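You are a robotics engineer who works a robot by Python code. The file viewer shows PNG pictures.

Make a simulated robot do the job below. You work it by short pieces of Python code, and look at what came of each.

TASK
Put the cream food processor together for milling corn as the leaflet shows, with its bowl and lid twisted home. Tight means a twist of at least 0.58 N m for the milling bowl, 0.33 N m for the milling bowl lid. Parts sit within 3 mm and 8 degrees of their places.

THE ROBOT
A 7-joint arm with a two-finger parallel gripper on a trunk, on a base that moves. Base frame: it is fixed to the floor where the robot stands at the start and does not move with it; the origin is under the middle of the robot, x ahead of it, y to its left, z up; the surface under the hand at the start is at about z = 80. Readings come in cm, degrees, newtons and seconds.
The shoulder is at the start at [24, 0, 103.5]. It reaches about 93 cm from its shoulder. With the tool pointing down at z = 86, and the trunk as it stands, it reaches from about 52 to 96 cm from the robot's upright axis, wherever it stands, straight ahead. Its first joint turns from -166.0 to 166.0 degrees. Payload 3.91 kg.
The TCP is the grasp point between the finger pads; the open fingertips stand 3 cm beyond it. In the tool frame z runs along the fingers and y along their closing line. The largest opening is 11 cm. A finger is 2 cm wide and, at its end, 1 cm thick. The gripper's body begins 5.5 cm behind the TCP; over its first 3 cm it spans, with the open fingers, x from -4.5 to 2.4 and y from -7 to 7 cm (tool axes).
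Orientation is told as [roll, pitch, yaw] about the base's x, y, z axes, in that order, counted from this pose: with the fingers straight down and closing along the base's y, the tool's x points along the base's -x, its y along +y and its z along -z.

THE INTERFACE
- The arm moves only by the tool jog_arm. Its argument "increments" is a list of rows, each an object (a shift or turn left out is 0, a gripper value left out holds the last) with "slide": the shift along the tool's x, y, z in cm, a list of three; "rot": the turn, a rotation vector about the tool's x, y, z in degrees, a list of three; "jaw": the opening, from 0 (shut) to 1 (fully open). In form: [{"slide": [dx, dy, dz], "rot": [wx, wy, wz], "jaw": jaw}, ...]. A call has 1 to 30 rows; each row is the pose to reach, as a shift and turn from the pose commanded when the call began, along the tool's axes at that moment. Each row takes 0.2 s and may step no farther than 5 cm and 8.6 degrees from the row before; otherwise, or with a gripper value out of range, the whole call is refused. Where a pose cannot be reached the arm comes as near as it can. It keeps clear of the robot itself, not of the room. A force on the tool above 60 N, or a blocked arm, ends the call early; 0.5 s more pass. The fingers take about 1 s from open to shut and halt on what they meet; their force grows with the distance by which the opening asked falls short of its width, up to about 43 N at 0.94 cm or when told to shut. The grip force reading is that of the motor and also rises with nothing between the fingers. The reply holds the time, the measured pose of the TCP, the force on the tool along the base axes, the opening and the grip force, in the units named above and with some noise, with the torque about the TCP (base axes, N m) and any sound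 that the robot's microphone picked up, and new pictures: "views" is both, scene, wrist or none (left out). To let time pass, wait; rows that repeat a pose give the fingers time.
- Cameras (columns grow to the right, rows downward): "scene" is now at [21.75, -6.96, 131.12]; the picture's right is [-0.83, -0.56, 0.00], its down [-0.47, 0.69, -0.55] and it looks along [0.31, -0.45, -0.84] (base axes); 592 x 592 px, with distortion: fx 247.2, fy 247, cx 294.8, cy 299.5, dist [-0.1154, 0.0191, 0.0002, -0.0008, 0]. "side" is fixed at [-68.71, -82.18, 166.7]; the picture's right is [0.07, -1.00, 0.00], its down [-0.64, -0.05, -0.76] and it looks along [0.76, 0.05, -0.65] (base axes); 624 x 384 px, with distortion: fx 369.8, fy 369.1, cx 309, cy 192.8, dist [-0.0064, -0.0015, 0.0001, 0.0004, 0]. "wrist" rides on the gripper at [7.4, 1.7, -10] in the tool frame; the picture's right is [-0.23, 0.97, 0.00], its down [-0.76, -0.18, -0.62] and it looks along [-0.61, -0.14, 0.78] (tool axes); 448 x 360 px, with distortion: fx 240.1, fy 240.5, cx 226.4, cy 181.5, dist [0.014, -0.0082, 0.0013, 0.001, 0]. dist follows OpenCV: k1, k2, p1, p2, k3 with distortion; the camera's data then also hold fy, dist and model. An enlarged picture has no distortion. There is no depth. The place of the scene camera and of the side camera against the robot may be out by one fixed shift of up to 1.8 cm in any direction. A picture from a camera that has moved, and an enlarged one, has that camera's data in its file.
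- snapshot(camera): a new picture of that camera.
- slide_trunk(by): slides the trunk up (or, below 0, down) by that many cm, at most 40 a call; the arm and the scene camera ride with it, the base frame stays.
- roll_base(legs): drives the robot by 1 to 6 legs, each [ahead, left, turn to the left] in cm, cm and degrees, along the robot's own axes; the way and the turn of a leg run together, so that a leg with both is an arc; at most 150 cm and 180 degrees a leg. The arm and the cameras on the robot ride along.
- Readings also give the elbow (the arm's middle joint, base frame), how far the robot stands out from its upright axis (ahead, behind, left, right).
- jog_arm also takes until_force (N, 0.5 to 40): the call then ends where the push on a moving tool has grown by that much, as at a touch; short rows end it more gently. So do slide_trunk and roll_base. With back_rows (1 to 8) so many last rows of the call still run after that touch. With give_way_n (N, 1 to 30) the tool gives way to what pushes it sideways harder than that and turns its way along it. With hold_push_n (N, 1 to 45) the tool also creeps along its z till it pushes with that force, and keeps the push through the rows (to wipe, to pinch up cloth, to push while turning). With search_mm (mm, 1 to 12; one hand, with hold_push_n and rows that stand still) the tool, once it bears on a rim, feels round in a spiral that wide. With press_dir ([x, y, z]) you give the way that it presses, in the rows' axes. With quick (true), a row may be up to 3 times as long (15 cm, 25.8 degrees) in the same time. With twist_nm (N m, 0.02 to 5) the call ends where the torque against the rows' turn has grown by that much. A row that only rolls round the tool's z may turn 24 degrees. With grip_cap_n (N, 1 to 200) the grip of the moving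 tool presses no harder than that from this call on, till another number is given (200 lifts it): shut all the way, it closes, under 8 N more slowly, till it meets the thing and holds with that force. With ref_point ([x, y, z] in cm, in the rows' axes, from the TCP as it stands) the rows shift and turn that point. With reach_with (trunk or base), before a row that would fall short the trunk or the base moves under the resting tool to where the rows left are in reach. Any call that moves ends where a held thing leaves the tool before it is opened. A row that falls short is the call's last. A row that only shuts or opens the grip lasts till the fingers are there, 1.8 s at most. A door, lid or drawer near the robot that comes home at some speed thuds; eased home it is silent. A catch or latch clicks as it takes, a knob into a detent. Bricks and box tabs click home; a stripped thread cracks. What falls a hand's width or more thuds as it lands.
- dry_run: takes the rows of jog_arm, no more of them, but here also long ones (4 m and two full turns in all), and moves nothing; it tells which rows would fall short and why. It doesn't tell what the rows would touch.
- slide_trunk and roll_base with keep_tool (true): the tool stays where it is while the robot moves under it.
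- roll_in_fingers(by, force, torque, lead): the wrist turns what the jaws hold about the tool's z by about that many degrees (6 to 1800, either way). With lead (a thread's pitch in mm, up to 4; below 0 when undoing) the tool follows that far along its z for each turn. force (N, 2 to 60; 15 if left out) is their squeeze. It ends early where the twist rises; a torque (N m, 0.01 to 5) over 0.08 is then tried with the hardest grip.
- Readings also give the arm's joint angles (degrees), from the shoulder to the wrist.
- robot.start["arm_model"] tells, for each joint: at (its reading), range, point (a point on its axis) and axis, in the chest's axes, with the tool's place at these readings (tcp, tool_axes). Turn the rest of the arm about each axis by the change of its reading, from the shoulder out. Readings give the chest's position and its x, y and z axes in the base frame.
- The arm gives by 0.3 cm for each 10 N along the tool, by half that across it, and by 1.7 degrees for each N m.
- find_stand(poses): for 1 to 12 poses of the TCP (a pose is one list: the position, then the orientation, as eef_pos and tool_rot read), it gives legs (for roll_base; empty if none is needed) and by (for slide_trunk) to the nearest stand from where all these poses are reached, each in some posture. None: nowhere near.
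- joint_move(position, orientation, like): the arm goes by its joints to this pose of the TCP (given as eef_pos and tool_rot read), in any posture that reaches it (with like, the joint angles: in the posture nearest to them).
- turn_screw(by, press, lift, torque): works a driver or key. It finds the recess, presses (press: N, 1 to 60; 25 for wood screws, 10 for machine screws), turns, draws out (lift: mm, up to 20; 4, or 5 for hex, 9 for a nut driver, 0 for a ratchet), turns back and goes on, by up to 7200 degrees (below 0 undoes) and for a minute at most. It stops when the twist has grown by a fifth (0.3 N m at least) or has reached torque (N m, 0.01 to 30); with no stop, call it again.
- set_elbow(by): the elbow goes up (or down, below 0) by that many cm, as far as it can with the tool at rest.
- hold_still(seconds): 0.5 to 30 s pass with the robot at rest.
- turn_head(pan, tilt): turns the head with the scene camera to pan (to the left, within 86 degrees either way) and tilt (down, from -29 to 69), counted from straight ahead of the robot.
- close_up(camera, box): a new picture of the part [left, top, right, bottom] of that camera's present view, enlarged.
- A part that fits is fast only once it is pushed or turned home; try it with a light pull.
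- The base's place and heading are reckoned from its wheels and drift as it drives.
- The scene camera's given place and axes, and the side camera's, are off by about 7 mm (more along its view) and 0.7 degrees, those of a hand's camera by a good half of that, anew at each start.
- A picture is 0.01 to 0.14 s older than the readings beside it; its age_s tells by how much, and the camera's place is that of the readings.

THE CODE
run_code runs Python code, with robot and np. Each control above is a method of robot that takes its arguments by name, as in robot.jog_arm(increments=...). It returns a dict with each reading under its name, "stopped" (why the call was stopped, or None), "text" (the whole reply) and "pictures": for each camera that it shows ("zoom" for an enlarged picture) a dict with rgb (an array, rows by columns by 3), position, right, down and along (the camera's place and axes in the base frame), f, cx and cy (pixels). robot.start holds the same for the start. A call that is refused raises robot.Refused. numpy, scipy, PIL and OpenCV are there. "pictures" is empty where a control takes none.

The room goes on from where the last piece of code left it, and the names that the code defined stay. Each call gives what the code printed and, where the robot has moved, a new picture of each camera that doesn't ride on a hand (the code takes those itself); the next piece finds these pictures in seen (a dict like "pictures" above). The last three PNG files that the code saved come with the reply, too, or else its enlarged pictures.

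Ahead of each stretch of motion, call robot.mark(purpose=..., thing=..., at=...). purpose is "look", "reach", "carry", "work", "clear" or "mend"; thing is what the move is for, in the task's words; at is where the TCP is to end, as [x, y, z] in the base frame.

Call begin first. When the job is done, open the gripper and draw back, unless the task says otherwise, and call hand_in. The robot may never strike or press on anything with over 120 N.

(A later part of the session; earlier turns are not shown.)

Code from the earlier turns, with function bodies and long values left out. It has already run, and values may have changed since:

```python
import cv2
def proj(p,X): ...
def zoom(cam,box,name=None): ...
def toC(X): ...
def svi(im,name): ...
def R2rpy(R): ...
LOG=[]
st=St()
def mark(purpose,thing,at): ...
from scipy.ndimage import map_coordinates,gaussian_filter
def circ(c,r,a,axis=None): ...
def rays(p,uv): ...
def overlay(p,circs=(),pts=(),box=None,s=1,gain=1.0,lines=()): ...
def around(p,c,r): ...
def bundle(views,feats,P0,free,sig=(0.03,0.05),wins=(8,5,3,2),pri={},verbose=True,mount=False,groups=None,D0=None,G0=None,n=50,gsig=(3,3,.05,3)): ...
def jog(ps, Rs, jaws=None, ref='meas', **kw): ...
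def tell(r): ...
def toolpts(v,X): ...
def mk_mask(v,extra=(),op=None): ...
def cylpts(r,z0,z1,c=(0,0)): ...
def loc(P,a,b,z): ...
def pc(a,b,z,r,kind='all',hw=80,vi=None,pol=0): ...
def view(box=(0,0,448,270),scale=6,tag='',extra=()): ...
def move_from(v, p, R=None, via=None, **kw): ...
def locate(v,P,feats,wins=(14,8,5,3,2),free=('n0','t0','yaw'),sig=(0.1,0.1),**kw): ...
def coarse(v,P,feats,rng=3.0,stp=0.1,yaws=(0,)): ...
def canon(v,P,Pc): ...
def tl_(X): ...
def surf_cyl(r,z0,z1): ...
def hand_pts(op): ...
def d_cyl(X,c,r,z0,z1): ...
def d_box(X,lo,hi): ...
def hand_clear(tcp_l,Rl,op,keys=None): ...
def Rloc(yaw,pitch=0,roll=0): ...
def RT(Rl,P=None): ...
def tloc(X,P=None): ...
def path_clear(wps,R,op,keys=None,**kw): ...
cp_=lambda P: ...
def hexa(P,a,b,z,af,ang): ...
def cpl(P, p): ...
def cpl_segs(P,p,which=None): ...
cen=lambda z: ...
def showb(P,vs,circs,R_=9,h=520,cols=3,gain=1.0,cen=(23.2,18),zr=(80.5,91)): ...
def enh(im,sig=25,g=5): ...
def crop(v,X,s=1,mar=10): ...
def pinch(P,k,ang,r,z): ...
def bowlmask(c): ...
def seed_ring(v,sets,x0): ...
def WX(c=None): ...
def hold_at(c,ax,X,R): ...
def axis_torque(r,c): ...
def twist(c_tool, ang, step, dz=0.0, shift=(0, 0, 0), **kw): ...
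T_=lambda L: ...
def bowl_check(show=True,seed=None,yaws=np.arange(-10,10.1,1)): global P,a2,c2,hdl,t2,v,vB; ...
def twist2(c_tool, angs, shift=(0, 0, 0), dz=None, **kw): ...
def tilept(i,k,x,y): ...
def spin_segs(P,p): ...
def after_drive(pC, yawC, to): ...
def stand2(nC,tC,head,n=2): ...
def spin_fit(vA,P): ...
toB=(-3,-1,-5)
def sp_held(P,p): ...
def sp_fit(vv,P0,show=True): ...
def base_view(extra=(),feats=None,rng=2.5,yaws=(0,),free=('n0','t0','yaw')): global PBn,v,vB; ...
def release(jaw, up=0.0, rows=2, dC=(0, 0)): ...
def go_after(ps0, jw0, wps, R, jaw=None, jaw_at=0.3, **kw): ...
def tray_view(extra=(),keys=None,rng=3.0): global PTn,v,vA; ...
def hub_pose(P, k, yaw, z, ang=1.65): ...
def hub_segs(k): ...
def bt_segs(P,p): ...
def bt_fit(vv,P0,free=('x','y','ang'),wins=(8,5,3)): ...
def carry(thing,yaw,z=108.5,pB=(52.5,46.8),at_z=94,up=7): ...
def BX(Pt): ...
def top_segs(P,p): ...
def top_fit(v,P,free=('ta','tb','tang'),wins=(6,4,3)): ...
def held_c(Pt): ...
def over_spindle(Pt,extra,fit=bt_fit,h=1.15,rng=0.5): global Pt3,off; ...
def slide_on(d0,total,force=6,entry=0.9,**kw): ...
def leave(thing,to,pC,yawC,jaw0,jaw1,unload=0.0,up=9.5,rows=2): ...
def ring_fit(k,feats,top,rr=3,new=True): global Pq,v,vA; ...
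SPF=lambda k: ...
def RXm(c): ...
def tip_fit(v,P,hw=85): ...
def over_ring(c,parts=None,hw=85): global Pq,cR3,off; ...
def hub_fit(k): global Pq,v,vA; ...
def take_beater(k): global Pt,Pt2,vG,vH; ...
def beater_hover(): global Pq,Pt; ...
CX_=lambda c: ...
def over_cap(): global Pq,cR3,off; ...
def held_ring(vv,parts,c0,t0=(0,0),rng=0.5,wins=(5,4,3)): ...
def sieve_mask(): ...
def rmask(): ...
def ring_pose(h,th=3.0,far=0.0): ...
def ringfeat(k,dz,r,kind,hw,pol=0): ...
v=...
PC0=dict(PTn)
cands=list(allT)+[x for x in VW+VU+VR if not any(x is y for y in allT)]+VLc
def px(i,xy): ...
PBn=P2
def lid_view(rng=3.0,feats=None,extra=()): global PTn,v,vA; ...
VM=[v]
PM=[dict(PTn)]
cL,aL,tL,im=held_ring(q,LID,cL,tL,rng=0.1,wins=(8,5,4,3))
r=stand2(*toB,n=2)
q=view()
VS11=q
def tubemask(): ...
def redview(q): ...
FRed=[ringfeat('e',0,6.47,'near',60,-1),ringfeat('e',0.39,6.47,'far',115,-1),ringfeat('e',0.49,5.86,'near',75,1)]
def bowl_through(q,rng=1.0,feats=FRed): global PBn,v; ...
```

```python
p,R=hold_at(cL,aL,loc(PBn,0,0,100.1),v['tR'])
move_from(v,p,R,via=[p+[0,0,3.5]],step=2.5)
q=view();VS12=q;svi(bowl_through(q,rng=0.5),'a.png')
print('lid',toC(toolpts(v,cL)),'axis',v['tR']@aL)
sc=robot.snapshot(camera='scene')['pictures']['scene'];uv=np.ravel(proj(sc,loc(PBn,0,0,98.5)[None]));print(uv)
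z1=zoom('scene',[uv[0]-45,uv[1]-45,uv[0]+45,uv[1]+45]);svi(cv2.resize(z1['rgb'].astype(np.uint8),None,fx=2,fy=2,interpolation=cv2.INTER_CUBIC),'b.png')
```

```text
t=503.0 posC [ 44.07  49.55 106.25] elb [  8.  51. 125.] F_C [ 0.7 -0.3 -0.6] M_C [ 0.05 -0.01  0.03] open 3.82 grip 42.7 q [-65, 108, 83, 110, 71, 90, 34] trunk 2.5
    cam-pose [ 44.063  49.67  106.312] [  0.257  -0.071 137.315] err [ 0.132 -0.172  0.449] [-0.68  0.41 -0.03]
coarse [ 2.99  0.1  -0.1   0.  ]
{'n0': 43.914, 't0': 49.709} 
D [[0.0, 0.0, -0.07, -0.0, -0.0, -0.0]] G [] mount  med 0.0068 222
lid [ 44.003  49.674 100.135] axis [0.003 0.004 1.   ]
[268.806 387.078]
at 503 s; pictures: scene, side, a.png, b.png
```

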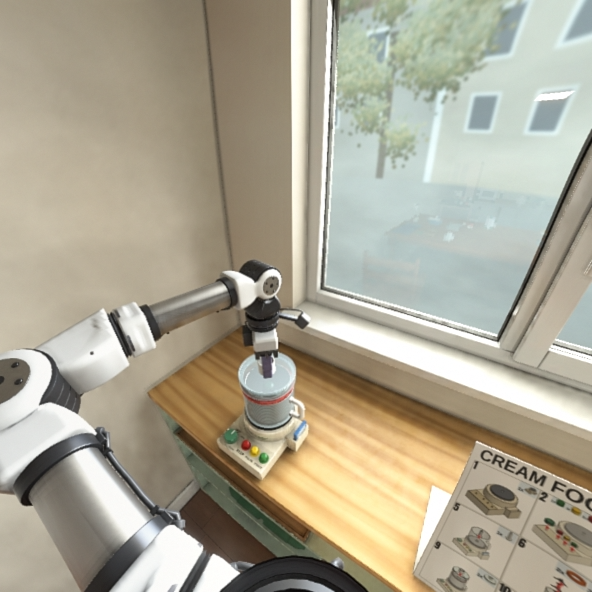

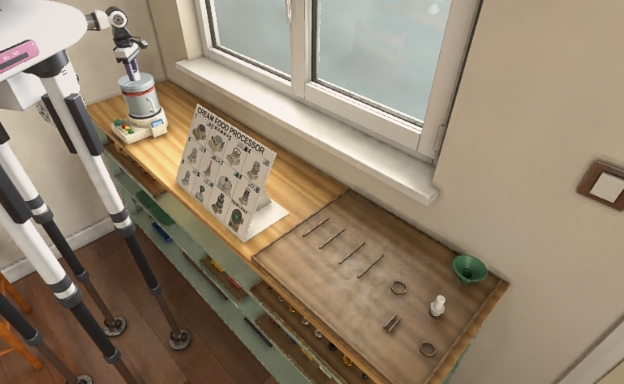

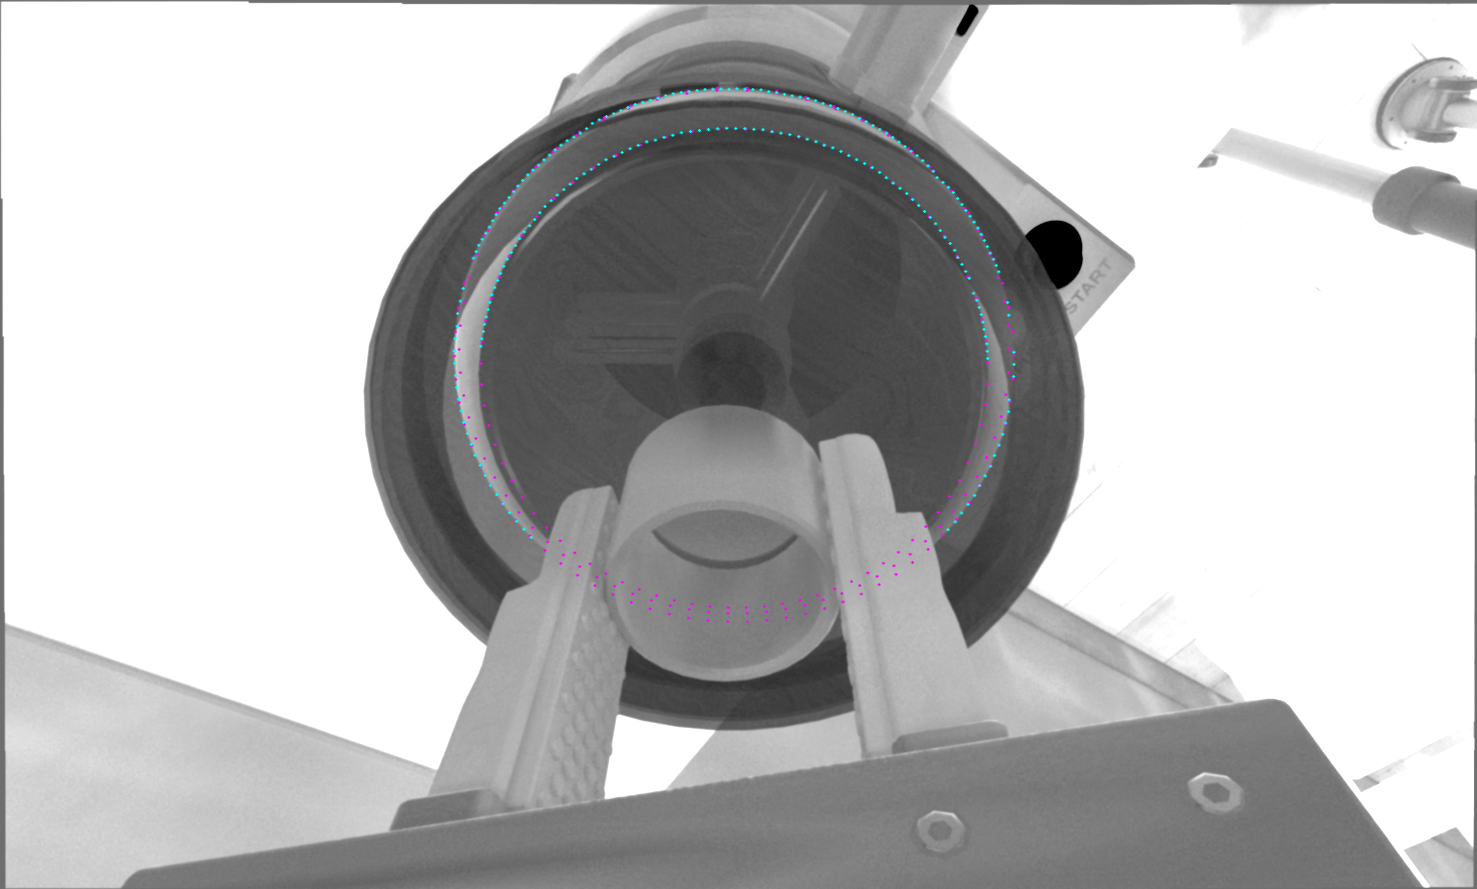

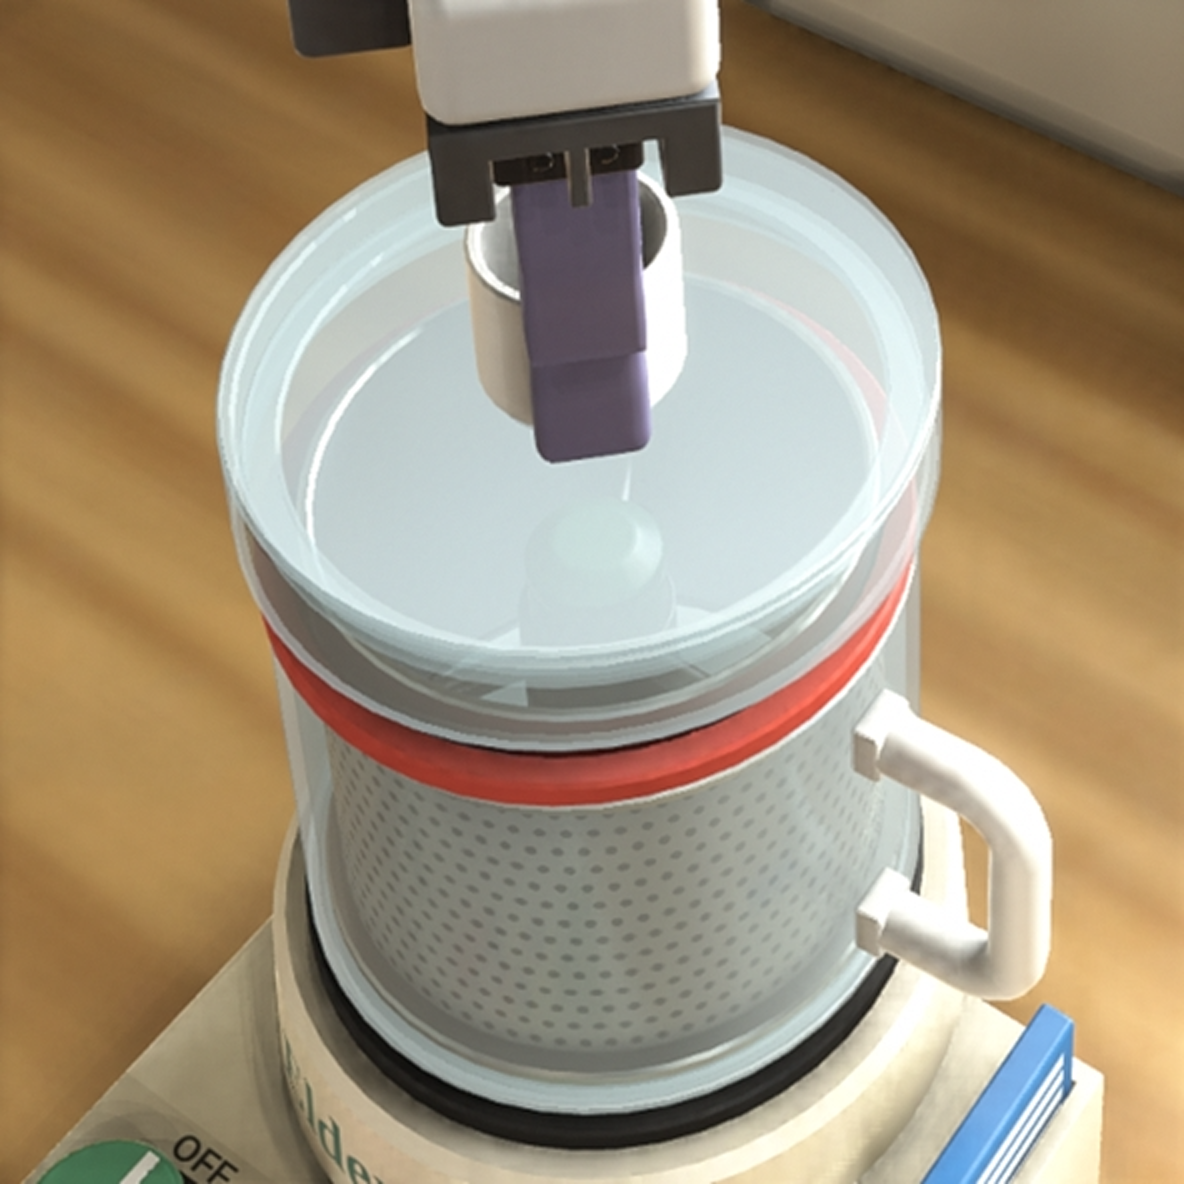

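```python
X=loc(PBn,-0.02,-0.02,100.135);p,R=hold_at(cL,aL,X,v['tR']);dp=p-v['tp'];Rn=R@v['tR'].T@st.cR;print(toC(dp))
zs=[0.25,0.6,0.9]+list(0.9+np.arange(1,19)*0.15)
ps=[st.cp+dp+[0,0,-z] for z in zs]
z0=v['tp'][2]
r=jog(ps,[Rn]*len(ps),ref='cmd',until_force=5);tell(r);print(r.get('heard'))
q=view();VS13=q;svi(bowl_through(q,rng=0.0),'a.png')
print('lid',toC(toolpts(v,cL)),'axis',v['tR']@aL)
z1=zoom('scene',[uv[0]-45,uv[1]-45,uv[0]+45,uv[1]+45]);svi(cv2.resize(z1['rgb'].astype(np.uint8),None,fx=2,fy=2,interpolation=cv2.INTER_CUBIC),'b.png')
```

```text
[-0.107 -0.014 -0.001]
t=506.3 posC [ 43.92  49.65 103.75] elb [  8.  52. 125.] F_C [ 0.1 -0.2 -2.5] M_C [ 0.03 -0.28 -0.04] open 3.86 grip 43.0 q [-65, 107, 86, 111, 73, 88, 33] trunk 2.5
   STOP: stopped in row 14: the force on the tool changed by as much as was asked; the commanded pose now lies on the row's line, as far along as the tool got {}
    cam-pose [ 44.01   49.616 103.916] [  0.139  -0.537 137.457] err [0. 0. 0.] [0. 0. 0.]
None
{'n0': 43.922, 't0': 49.764} 
D [[0.0, 0.0, 0.06, -0.0, -0.0, -0.0]] G [] mount  med 0.0113 185
lid [43.88  49.724 97.83 ] axis [ 0.002 -0.005  1.   ]
at 506 s; pictures: scene, side, a.png, b.png
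```

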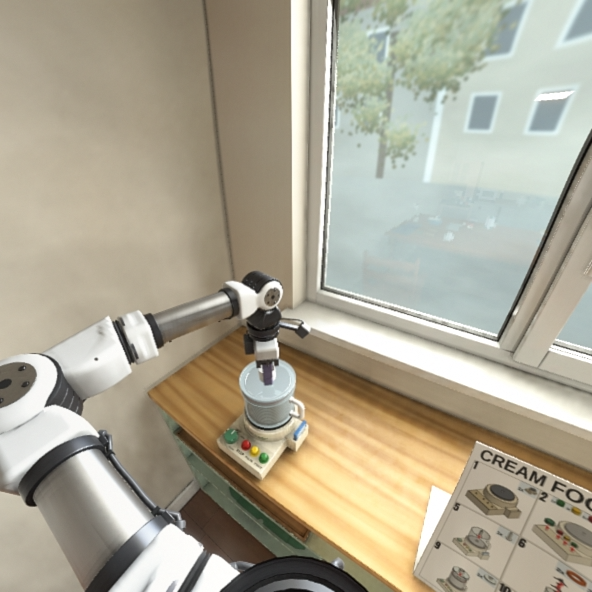

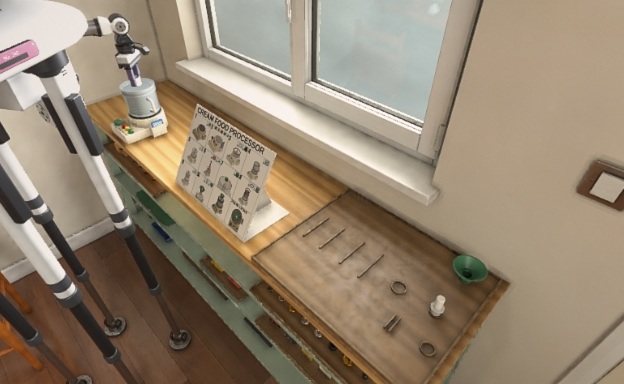

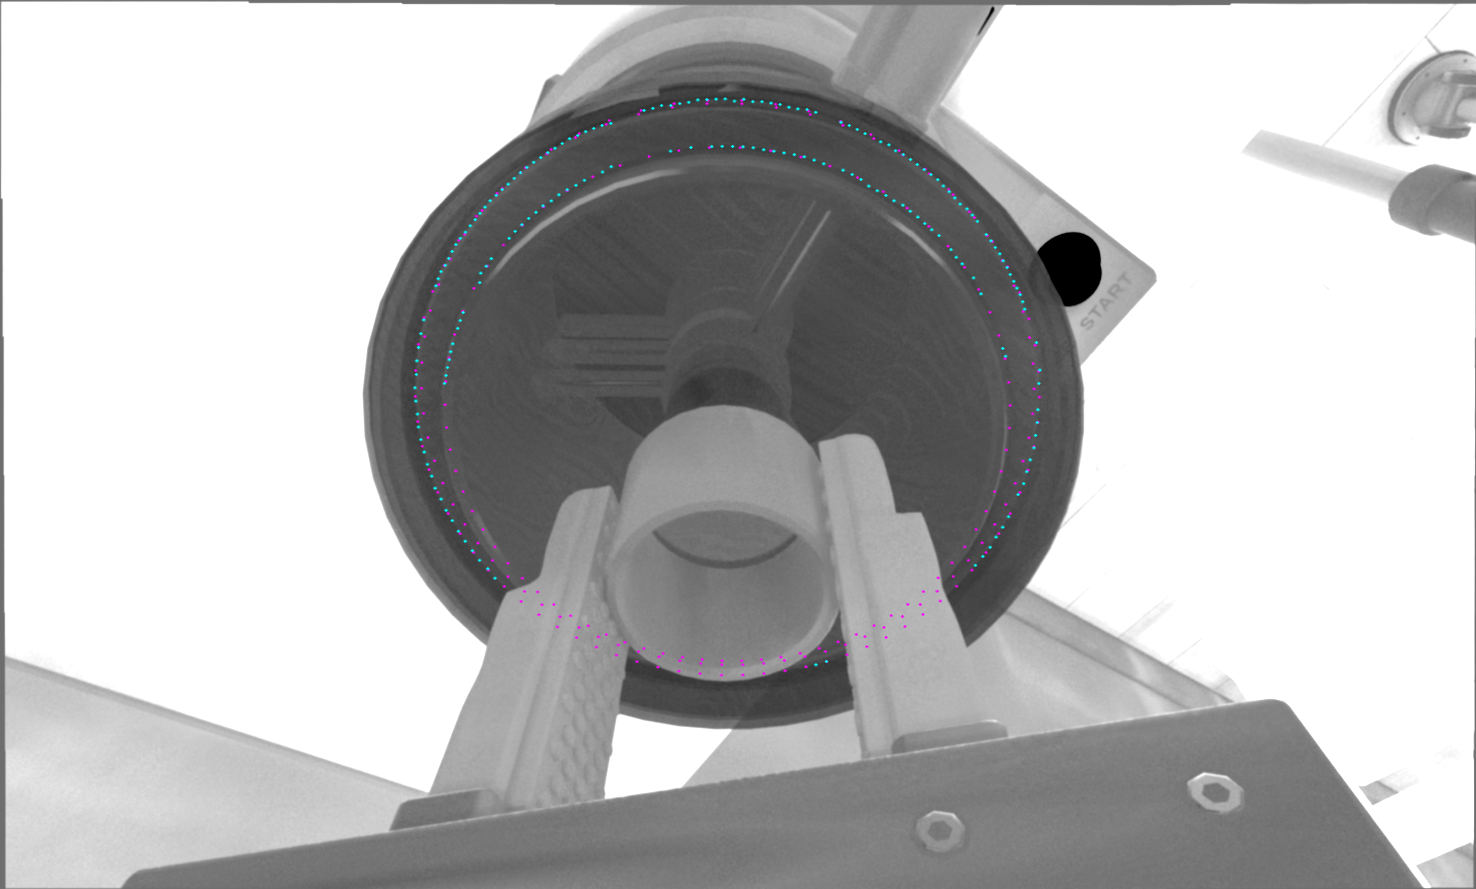

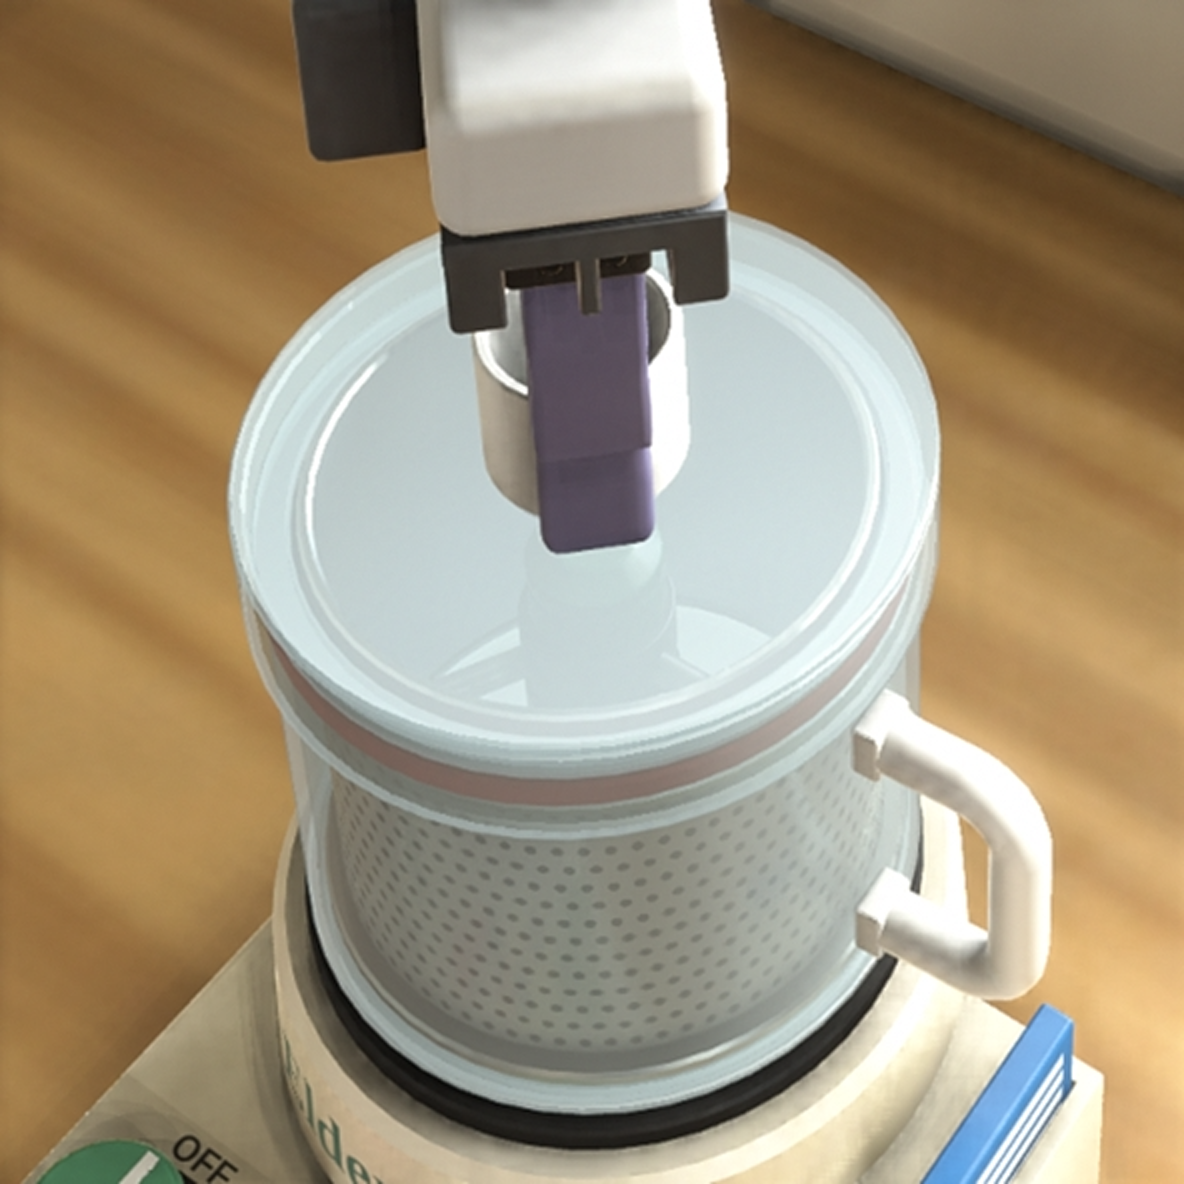

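```python
for i,l in enumerate(LOG):
    if abs(l['moment'][2])>0.09 or (l['stopped'] and 'twist' in l['stopped']+'') or (l['stopped'] and 'torque' in l['stopped']):
        print(i,l['time'],toC(l['eef_pos']).round(2),l['tool_rot'],l['ft_force'],l['moment'],l['stopped'],{k:x for k,x in l.items() if k in('heard','mean force','twist')})
```

```text
94 234.2 [48.19 43.98 97.84] [0.0, 0.2, 125.3] [-1.4, 2.3, -2.1] [0.01, -0.01, -0.04] stopped in row 7: the torque grew by the amount asked; the commanded pose is now the measured one {}
95 240.4 [45.81 44.35 97.77] [0.0, 0.3, 103.0] [-3.5, -0.8, -1.6] [0.0, 0.05, 0.49] stopped in row 21: the torque grew by the amount asked; the commanded pose is now the measured one {}
96 242.6 [47.44 43.56 97.87] [0.5, 0.5, 120.1] [-20.0, -2.9, 3.6] [-0.45, -0.11, 0.25] None {}
97 245.0 [48.55 43.14 97.71] [0.0, 0.0, 130.0] [-8.4, -0.5, 23.0] [0.17, 0.19, 0.16] None {}
98 248.1 [53.66 45.17 98.1 ] [0.6, -0.3, -177.7] [-5.4, -4.4, 1.6] [-0.01, 0.2, 0.24] None {}
103 258.4 [44.63 45.3  97.73] [-0.3, 0.1, 88.0] [6.7, -5.6, 25.0] [-0.2, 0.32, 0.42] None {'mean force': [5.91, -4.94, 24.7]}
104 259.6 [44.61 45.34 97.73] [-0.3, 0.0, 86.7] [6.4, -6.8, 27.1] [-0.17, 0.37, 0.52] None {'mean force': [5.71, -7.0, 26.85]}
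at 506 s; pictures: none, as the robot has not moved
```

```python
mark('work','milling bowl lid',st.p)
yL0=R2rpy(st.R)[2];zL0=st.p[2]
angs=[0,3,7,11,15,19,22]+list(22+np.arange(1,24)*1.3)
cax=np.array([cL[0],cL[1],3.0])
r=twist2(cax,angs,hold_push_n=15,twist_nm=0.2)
print(r['stopped'],r['moment'],r['ft_force'],'dz',st.p[2]-zL0)
```

```text
t=512.9 posC [ 44.03  49.66 103.69] elb [  8.  52. 122.] F_C [-0.   0.6 -1. ] M_C [-0.22  0.15 -0.08] open 3.86 grip 42.4 q [-65, 102, 83, 112, 77, 92, 83] trunk 2.5
   STOP: stopped in row 30: the torque grew by the amount asked; the commanded pose is now the measured one {}
    cam-pose [ 44.019  49.721 103.648] [ 0.17  -0.713 86.87 ] err [ 0.009  0.105 -0.268] [  0.18  -0.03 -50.59]
turned 50.6 centre moved [ 0.095  0.136 -0.268] axis torque [-0.07  0.27 -0.08] None
stopped in row 30: the torque grew by the amount asked; the commanded pose is now the measured one [-0.06, 0.26, -0.08] [0.4, 0.5, -1.0] dz -0.26789174502231106
at 513 s; pictures: scene, side
```

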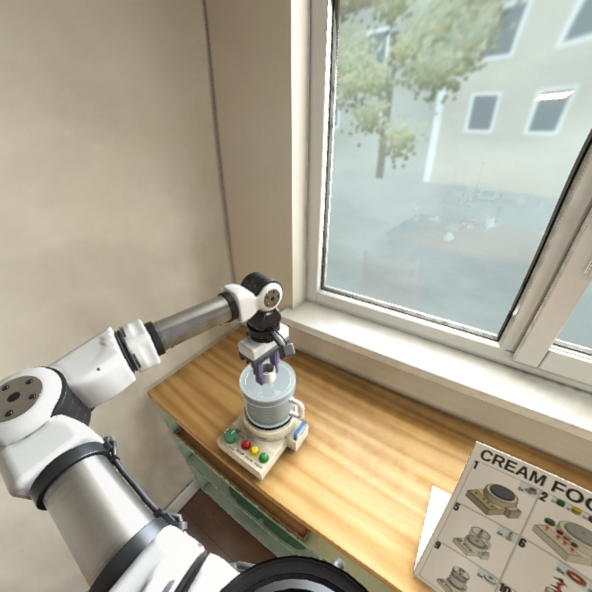

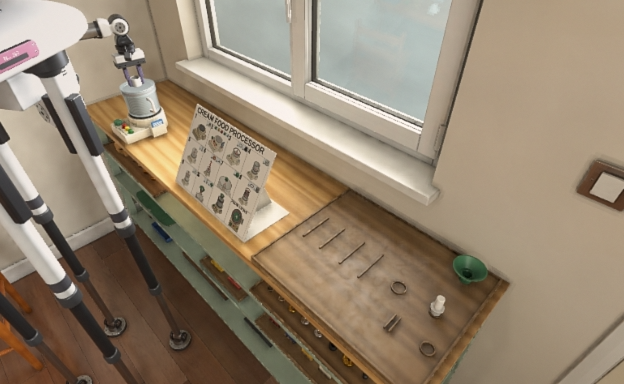

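```python
r=twist2(cax,[0,0,0,0.6,1.2,1.8,2.4,2.4,2.4,2.4],hold_push_n=15)
print(r['stopped'],r['moment'],r['ft_force'],'total',yL0-R2rpy(st.R)[2],r['tool_rot'])
```

```text
t=515.1 posC [ 44.02  49.65 103.68] elb [  8.  53. 122.] F_C [-1.2 -0.3 12.7] M_C [-0.06  0.07  0.56] open 3.86 grip 42.6 q [-65, 102, 83, 112, 77, 92, 84] trunk 2.5
     {'mean force': [0.11, -0.06, 13.69]}
    cam-pose [ 43.851  49.739 103.691] [ 0.146 -0.654 85.871] err [-0.168  0.018  0.043] [-0.06  0.02 -1.  ]
turned 1.0 centre moved [-0.165  0.014  0.043] axis torque [-0.03  0.07  0.56] None
None [0.0, 0.09, 0.56] [-1.1, 0.6, 12.7] total 51.585603136162625 [0.0, -0.6, 44.0]
at 515 s; pictures: scene, side
```

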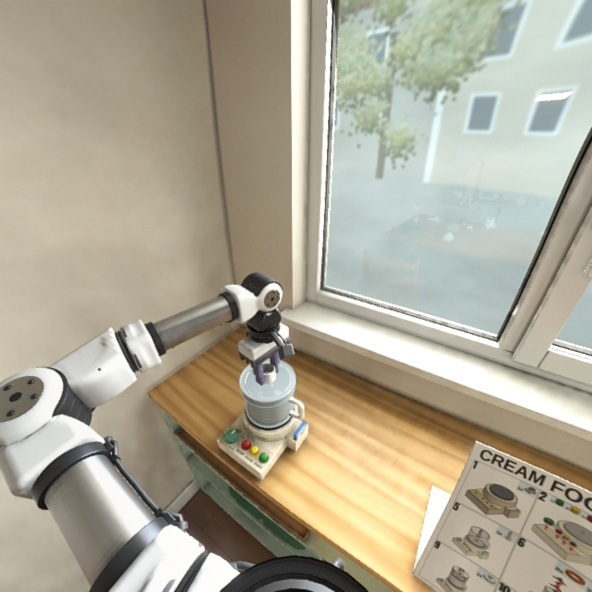

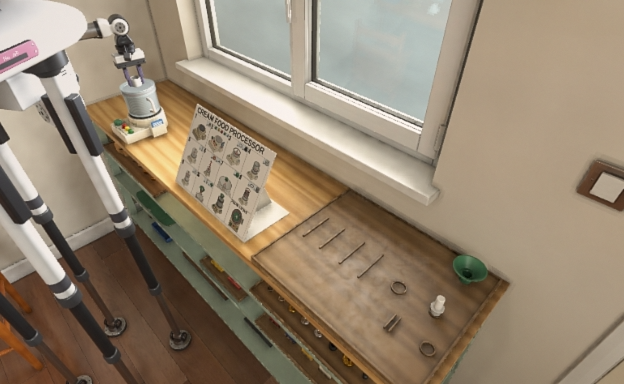

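```python
VMc=[canon(a,b,PC0) for a,b in zip(VM,PM)]
c2=cands+VMc
def sheet(ca,cb,r_,z0,z1,name,lst=None,maxn=9,sz=540):
    ims=[]
    for i,x in enumerate(c2):
        if lst is not None and i not in lst: continue
        c=loc(PC0,ca,cb,(z0+z1)/2);uv=np.ravel(proj(x,c[None]));H_,W_=x['rgb'].shape[:2]
        if not(0<uv[0]<W_ and 0<uv[1]<H_*0.9) or (c-x['position'])@x['along']<0: continue
        im=crop(x,np.vstack([circ(loc(PC0,ca,cb,z),r_,np.arange(0,360,20)) for z in(z0,z1)]))
        print(i,uv.round(0),toC(x['position']).round(1),im.shape)
        if lst is None and i in(0,15,16,17,18): continue
        k=sz/max(im.shape[:2]);im=cv2.resize(im.astype(np.uint8),None,fx=k,fy=k,interpolation=cv2.INTER_AREA if k<1 else cv2.INTER_CUBIC);o=np.zeros((sz+5,sz+5,3),np.uint8);o[:im.shape[0],:im.shape[1]]=im;cv2.putText(o,str(i),(5,25),0,1,(255,255,0),2);ims.append(o)
    ims=ims[:maxn];nc=1650//(sz+5)
    while len(ims)%nc: ims.append(ims[0]*0)
    svi(np.vstack([np.hstack(ims[i:i+nc]) for i in range(0,len(ims),nc)]),name)
sheet(24.56,-20.35,4.8,80.8,86,'a.png',maxn=12,sz=400);print()
sheet(8.7,-20,3.0,80.8,88.5,'b.png',maxn=12,sz=400)
```

```text
0 [229. 619.] [ 40.  -85.9 114.3] (196, 238, 3)
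2 [1180. 1314.] [ 38.2 -79.2 123. ] (279, 273, 3)
3 [ 928. 1264.] [ 41.5 -72.4 122.2] (294, 306, 3)
4 [ 608. 1182.] [ 39.9 -70.6 122.2] (308, 356, 3)
5 [ 573. 1066.] [ 55.3 -59.8 122.5] (333, 382, 3)
7 [865. 820.] [ 59.3 -78.3 120.9] (403, 408, 3)
8 [493. 526.] [ 69.4 -85.   96.6] (1009, 997, 3)
11 [833. 965.] [  49.3 -100.4  122.7] (354, 368, 3)
15 [229. 619.] [ 40.  -85.9 114.3] (197, 238, 3)
16 [1180. 1314.] [ 38.2 -79.2 123. ] (279, 274, 3)
17 [ 608. 1183.] [ 39.9 -70.6 122.2] (309, 355, 3)
18 [ 572. 1067.] [ 55.4 -59.9 122.5] (333, 382, 3)
23 [775. 712.] [ 55.8 -89.2 122.7] (410, 423, 3)
24 [ 246. 1087.] [ 58.1 -86.8 100.9] (715, 645, 3)
25 [  70. 1267.] [ 58.4 -87.   96.8] (777, 551, 3)
26 [542.  51.] [ 61.4 -85.5 125.8] (307, 549, 3)

0 [294. 433.] [ 40.  -85.9 114.3] (215, 227, 3)
1 [338. 122.] [ 51.1 -90.8 106. ] (475, 709, 3)
2 [1082. 1009.] [ 38.2 -79.2 123. ] (305, 242, 3)
3 [787. 930.] [ 41.5 -72.4 122.2] (321, 300, 3)
4 [511. 816.] [ 39.9 -70.6 122.2] (331, 364, 3)
5 [249. 634.] [ 55.3 -59.8 122.5] (346, 445, 3)
7 [720. 185.] [ 59.3 -78.3 120.9] (390, 440, 3)
10 [2338.  166.] [ 76.5 -68.5 128.5] (328, 433, 3)
11 [1174.  677.] [  49.3 -100.4  122.7] (341, 268, 3)
15 [294. 433.] [ 40.  -85.9 114.3] (215, 227, 3)
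16 [1082. 1010.] [ 38.2 -79.2 123. ] (305, 242, 3)
17 [512. 816.] [ 39.9 -70.6 122.2] (331, 364, 3)
18 [248. 634.] [ 55.4 -59.9 122.5] (346, 445, 3)
23 [1050.  213.] [ 55.8 -89.2 122.7] (374, 345, 3)
24 [565. 127.] [ 58.1 -86.8 100.9] (597, 985, 3)
25 [337. 156.] [ 58.4 -87.   96.8] (801, 909, 3)
at 515 s; pictures: a.png, b.png
```

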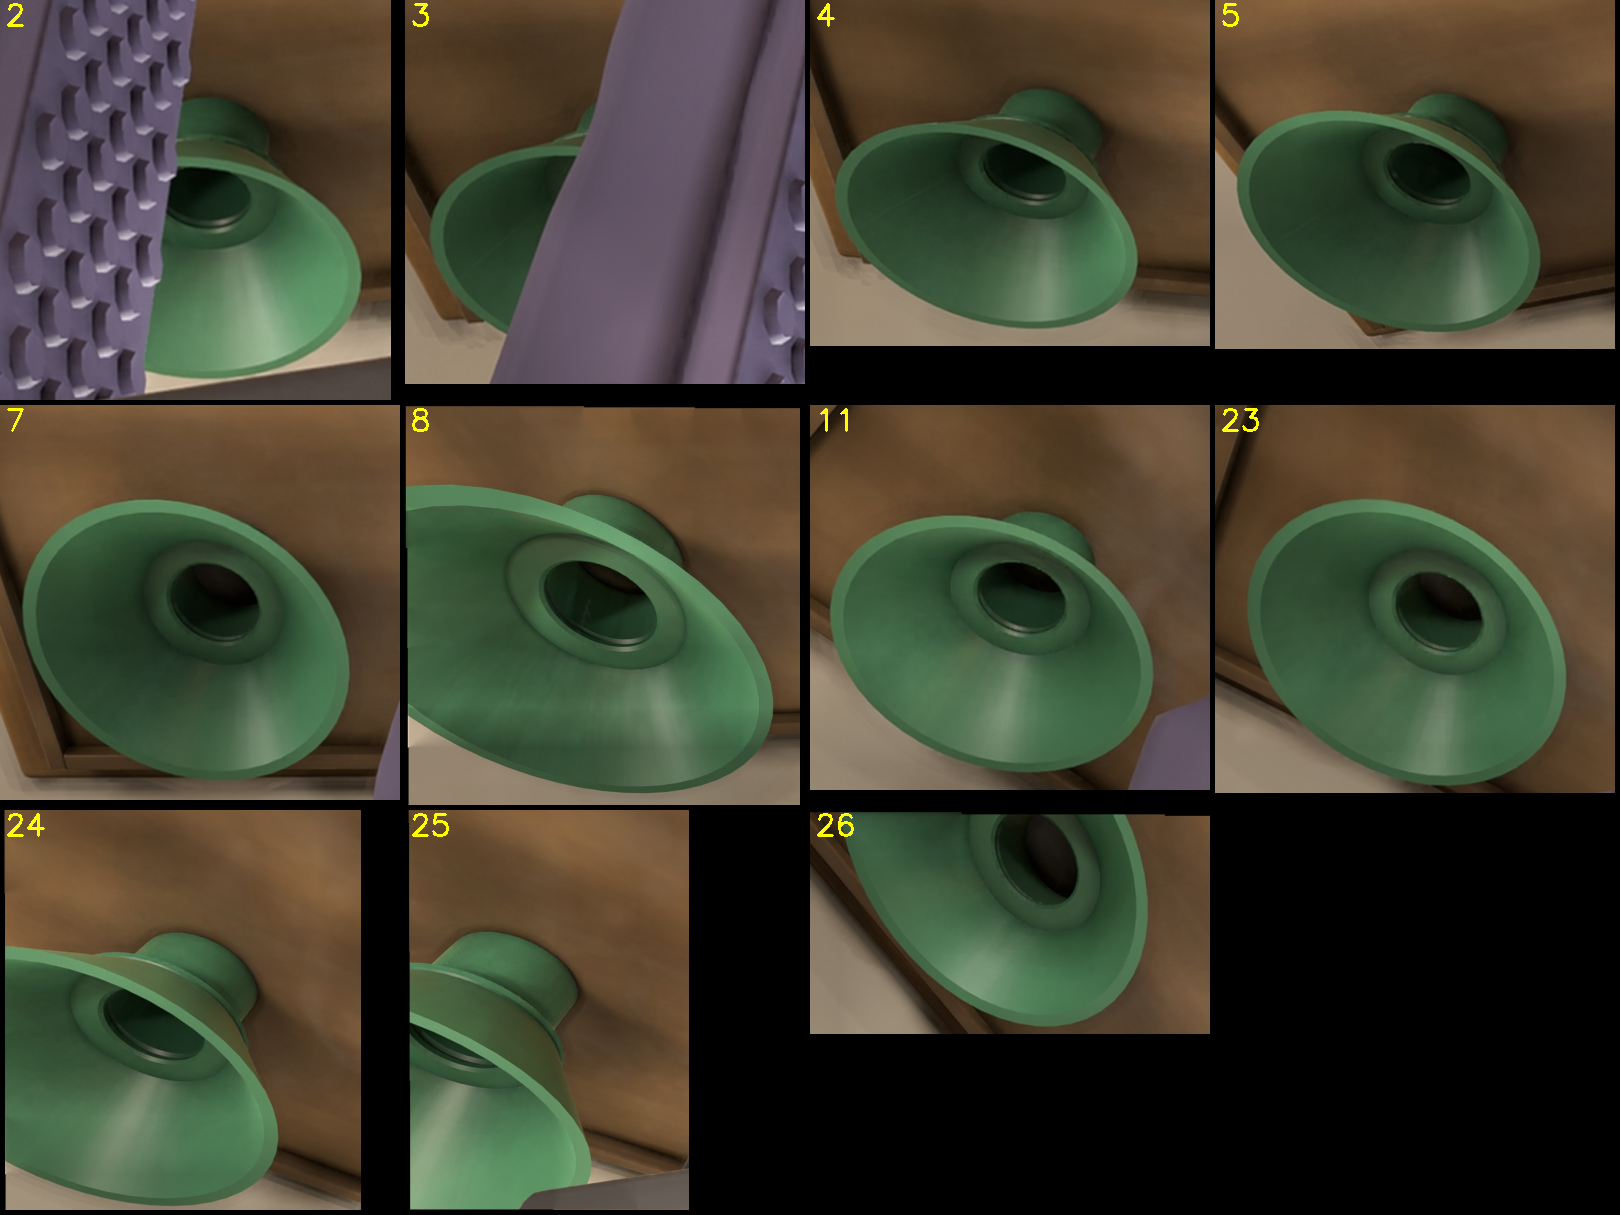

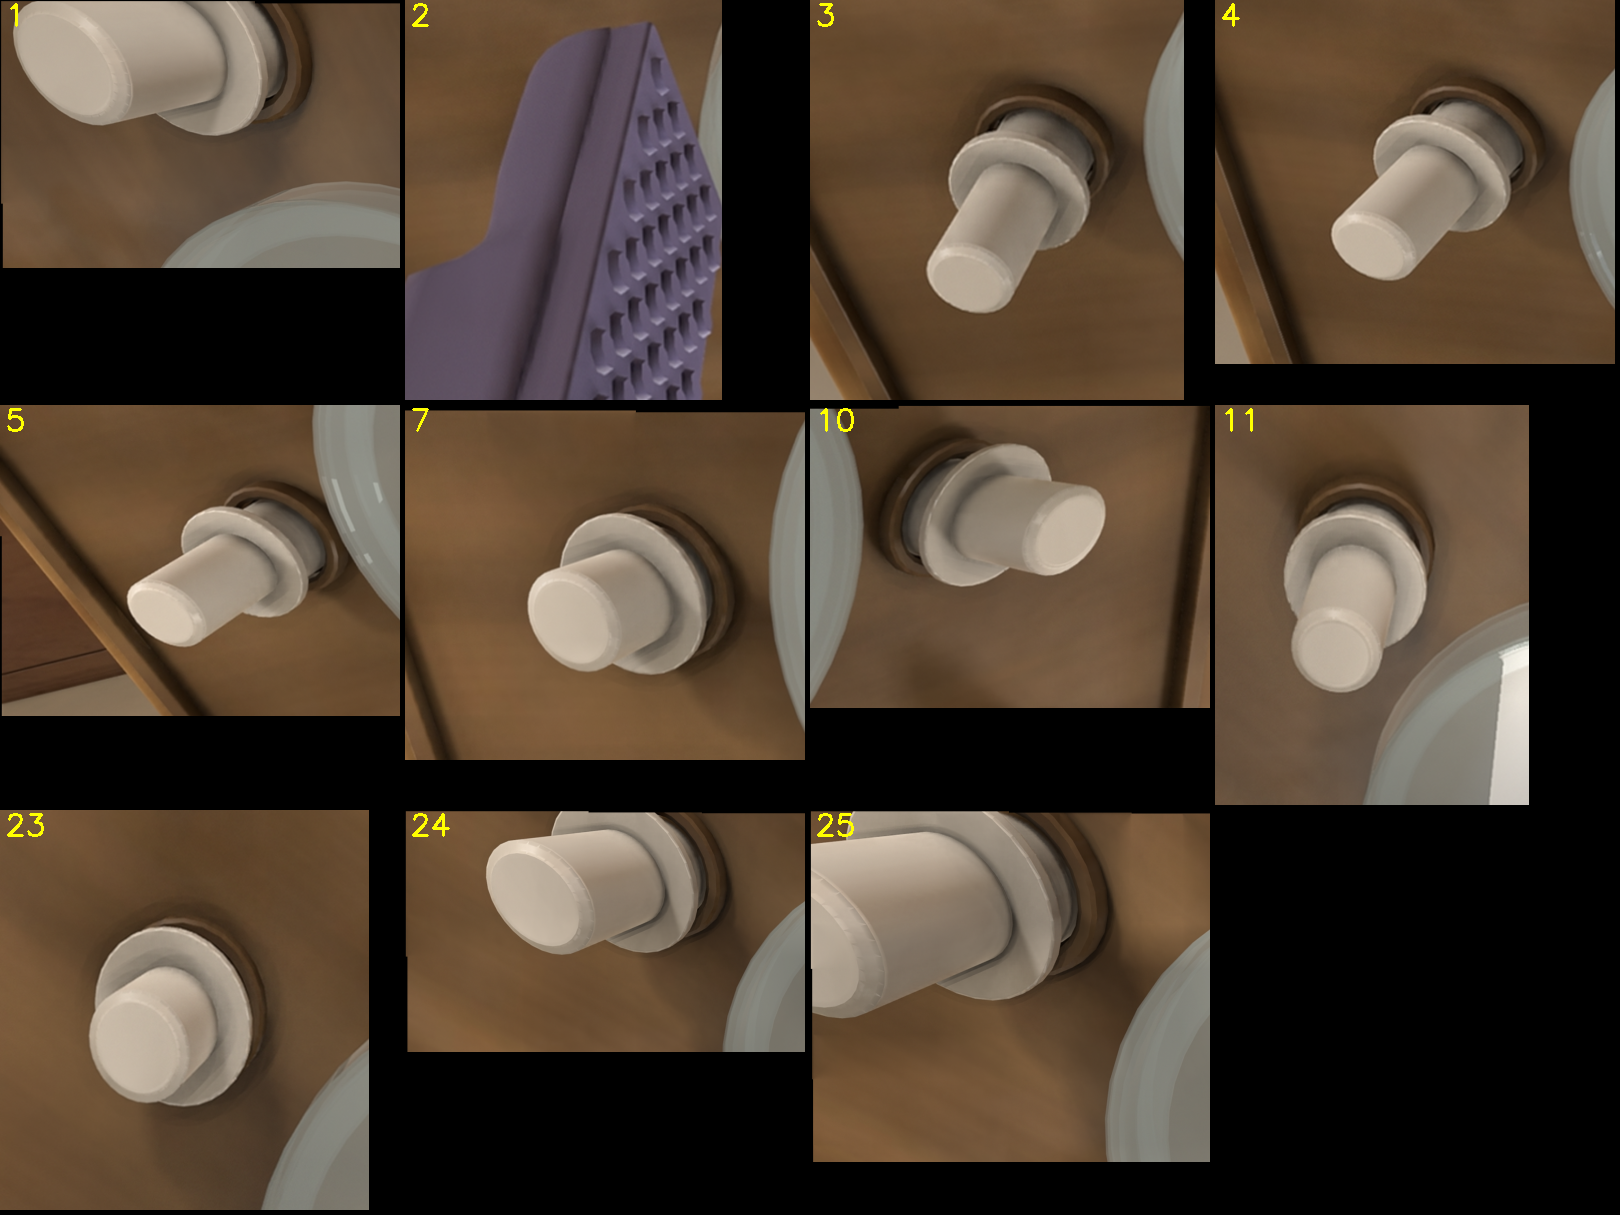

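```python
def tri_sheet(ca,cb,r_,z0,z1,obs,sz=400):
    A=np.zeros((3,3));b_=np.zeros(3)
    for i,xy in obs:
        x=c2[i];X=np.vstack([circ(loc(PC0,ca,cb,z),r_,np.arange(0,360,20)) for z in(z0,z1)]);uv=proj(x,X);H_,W_=x['rgb'].shape[:2]
        l,t,rr_,b=[int(y) for y in(max(0,uv[:,0].min()-10),max(0,uv[:,1].min()-10),min(W_,uv[:,0].max()+10),min(H_,uv[:,1].max()+10))];k=sz/max(b-t,rr_-l)
        pxy=(np.array(xy)%405)/k+[l,t];o,d=rays(x,pxy[None]);d=np.ravel(d);d/=np.linalg.norm(d);M=np.eye(3)-np.outer(d,d);A+=M;b_+=M@np.ravel(o)
    return tloc(np.linalg.solve(A,b_),PC0)
print('throat',tri_sheet(24.56,-20.35,4.8,80.8,86,[(4,(1024,173)),(5,(1428,174)),(7,(214,602)),(8,(599,604)),(11,(1021,597)),(23,(1438,611))]))
print('ptop',tri_sheet(8.7,-20,3.0,80.8,88.5,[(3,(968,283)),(4,(1369,249)),(5,(162,616)),(7,(573,622)),(10,(1071,532)),(11,(1337,654)),(23,(135,1048))]))
print('flange',tri_sheet(8.7,-20,3.0,80.8,88.5,[(3,(1019,193)),(4,(1441,174)),(5,(243,563)),(7,(632,594)),(10,(985,515)),(11,(1355,584)),(23,(173,1016))]))
for x in c2:
    if 'mask' not in x: mk_mask(x)
FV=[c2[i] for i in (4,5,7,8,11,23,24,25,26)]
P=dict(PC0);P.update(fa=24.56,fb=-20.35,Rf=4.48,zf1=85.9,Rfi=4.15,Rft=1.25,zft=83.1,Rfs=2.0,zfs=83.15,Rf0=1.58,zf0=80.85)
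FFr=[pc('fa','fb','zf1','Rf'),pc('fa','fb','zf1','Rfi')]
P1,V,E=bundle(FV,FFr,P,['fa','fb','zf1','Rf','Rfi'],sig=(0.06,0.06),wins=(6,4,3,2))
```

```text
throat [ 24.501 -20.284  83.286]
ptop [  9.37  -20.447  87.398]
flange [  9.379 -20.463  83.39 ]
{'fa': 24.553, 'fb': -20.352, 'zf1': 85.927, 'Rf': 4.488, 'Rfi': 4.136} 
D [[-0.02, 0.02, 0.03, -0.01, -0.0, -0.01], [0.02, -0.02, -0.02, 0.04, 0.03, 0.01], [0.0, 0.02, 0.04, -0.01, 0.01, 0.0], [0.01, -0.01, 0.02, 0.01, 0.02, 0.0], [0.03, 0.03, -0.07, 0.06, 0.03, 0.02], [-0.04, -0.01, 0.0, -0.01, 0.02, -0.01], [-0.03, -0.05, -0.01, -0.0, 0.01, -0.01], [0.0, 0.0, -0.0, 0.0, -0.0, 0.0], [0.03, 0.02, 0.01, 0.0, -0.02, 0.01]] G [] mount  med 0.005 547
at 515 s; pictures: none, as the robot has not moved
```

```python
P1.update(zft=83.25,zfs=83.3)
FFt=[pc('fa','fb','zft','Rft','near',80,[2,3,4,5,8]),pc('fa','fb','zfs','Rfs','far',100)]
FF0=[pc('fa','fb','zf0','Rf0','near',60,[0,1,4,6,7])]
P2,V,E=bundle(FV,FFr+FFt+FF0,P1,['fa','fb','zf1','Rf','Rfi','Rft','zft','Rfs','zfs','Rf0','zf0'],sig=(0.06,0.06),wins=(6,4,3,2),pri={'zf0':(80.85,0.05)})
ims=[]
for i in (0,2,3,4,6,7):
    x=V[i];im=overlay(x,[f[0](P2) for f in FFr+FFt+FF0],[e for _,j,e in E if j==i],box=around(x,loc(P2,24.55,-20.35,84),5.0),s=1.0);k=540/max(im.shape[:2]);im=cv2.resize(im,None,fx=k,fy=k,interpolation=cv2.INTER_AREA if k<1 else cv2.INTER_CUBIC);o=np.zeros((545,545,3),np.uint8);o[:im.shape[0],:im.shape[1]]=im;ims.append(o)
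svi(np.vstack([np.hstack(ims[i:i+3]) for i in range(0,6,3)]),'a.png')
PFUN={k:P2[k] for k in ['fa','fb','zf1','Rf','Rfi','Rft','zft','Rfs','zfs','Rf0','zf0']}
DV=[c2[i] for i in (1,3,4,5,7,10,11,23,24,25)]
P=dict(PC0);P.update(qa=9.375,qb=-20.455,Rq=1.15,zq=87.2,Rqf=1.85,zqf=83.35,zqs=83.45,Rq0=1.2,zq0=80.9)
FQ=[pc('qa','qb','zq','Rq','far',75),pc('qa','qb','zqf','Rqf','near',110),pc('qa','qb','zqs','Rq','near',60)]
P3,V,E=bundle(DV,FQ,P,['qa','qb','Rq','zq','Rqf','zqf','zqs'],sig=(0.06,0.06),wins=(8,6,4,3,2))
ims=[]
for i in (0,1,3,4,5,8):
    x=V[i];im=overlay(x,[f[0](P3) for f in FQ],[e for _,j,e in E if j==i],box=around(x,loc(P3,9.37,-20.45,84.2),4.0),s=1.0);k=540/max(im.shape[:2]);im=cv2.resize(im,None,fx=k,fy=k,interpolation=cv2.INTER_AREA if k<1 else cv2.INTER_CUBIC);o=np.zeros((545,545,3),np.uint8);o[:im.shape[0],:im.shape[1]]=im;ims.append(o)
svi(np.vstack([np.hstack(ims[i:i+3]) for i in range(0,6,3)]),'b.png')
```

```text
{'fa': 24.539, 'fb': -20.306, 'zf1': 85.97, 'Rf': 4.482, 'Rfi': 4.131, 'Rft': 1.292, 'zft': 83.224, 'Rfs': 2.035, 'zfs': 83.317, 'Rf0': 1.616, 'zf0': 80.888} 
D [[0.0, 0.03, 0.03, -0.01, 0.01, 0.01], [0.03, -0.02, -0.01, 0.04, 0.03, 0.02], [0.03, 0.03, 0.03, -0.02, 0.01, 0.01], [0.03, 0.02, 0.05, 0.02, 0.05, 0.0], [0.07, 0.05, -0.07, 0.08, 0.01, 0.03], [-0.02, -0.02, 0.03, -0.02, 0.01, -0.01], [-0.11, -0.06, -0.07, 0.02, 0.02, -0.04], [-0.07, -0.05, -0.06, 0.02, 0.01, -0.03], [0.05, 0.04, 0.01, 0.02, -0.02, 0.02]] G [] mount  med 0.0071 1315
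{'qa': 9.42, 'qb': -20.444, 'Rq': 0.99, 'zq': 87.21, 'Rqf': 1.705, 'zqf': 83.216, 'zqs': 83.532} 
D [[0.02, -0.04, 0.03, -0.02, 0.0, 0.0], [0.04, -0.02, 0.01, -0.02, -0.01, 0.02], [0.03, -0.02, 0.01, -0.02, -0.01, 0.01], [0.05, -0.04, -0.01, -0.01, -0.02, 0.04], [0.06, -0.05, 0.01, -0.02, -0.01, 0.02], [0.03, -0.04, 0.01, -0.02, -0.02, 0.02], [0.04, -0.01, -0.03, 0.02, -0.04, 0.0], [-0.09, 0.1, 0.01, 0.07, 0.05, -0.02], [-0.11, 0.13, -0.02, 0.02, 0.01, -0.03], [-0.06, 0.0, -0.02, 0.0, 0.0, -0.01]] G [] mount  med 0.0054 1368
at 515 s; pictures: a.png, b.png
```

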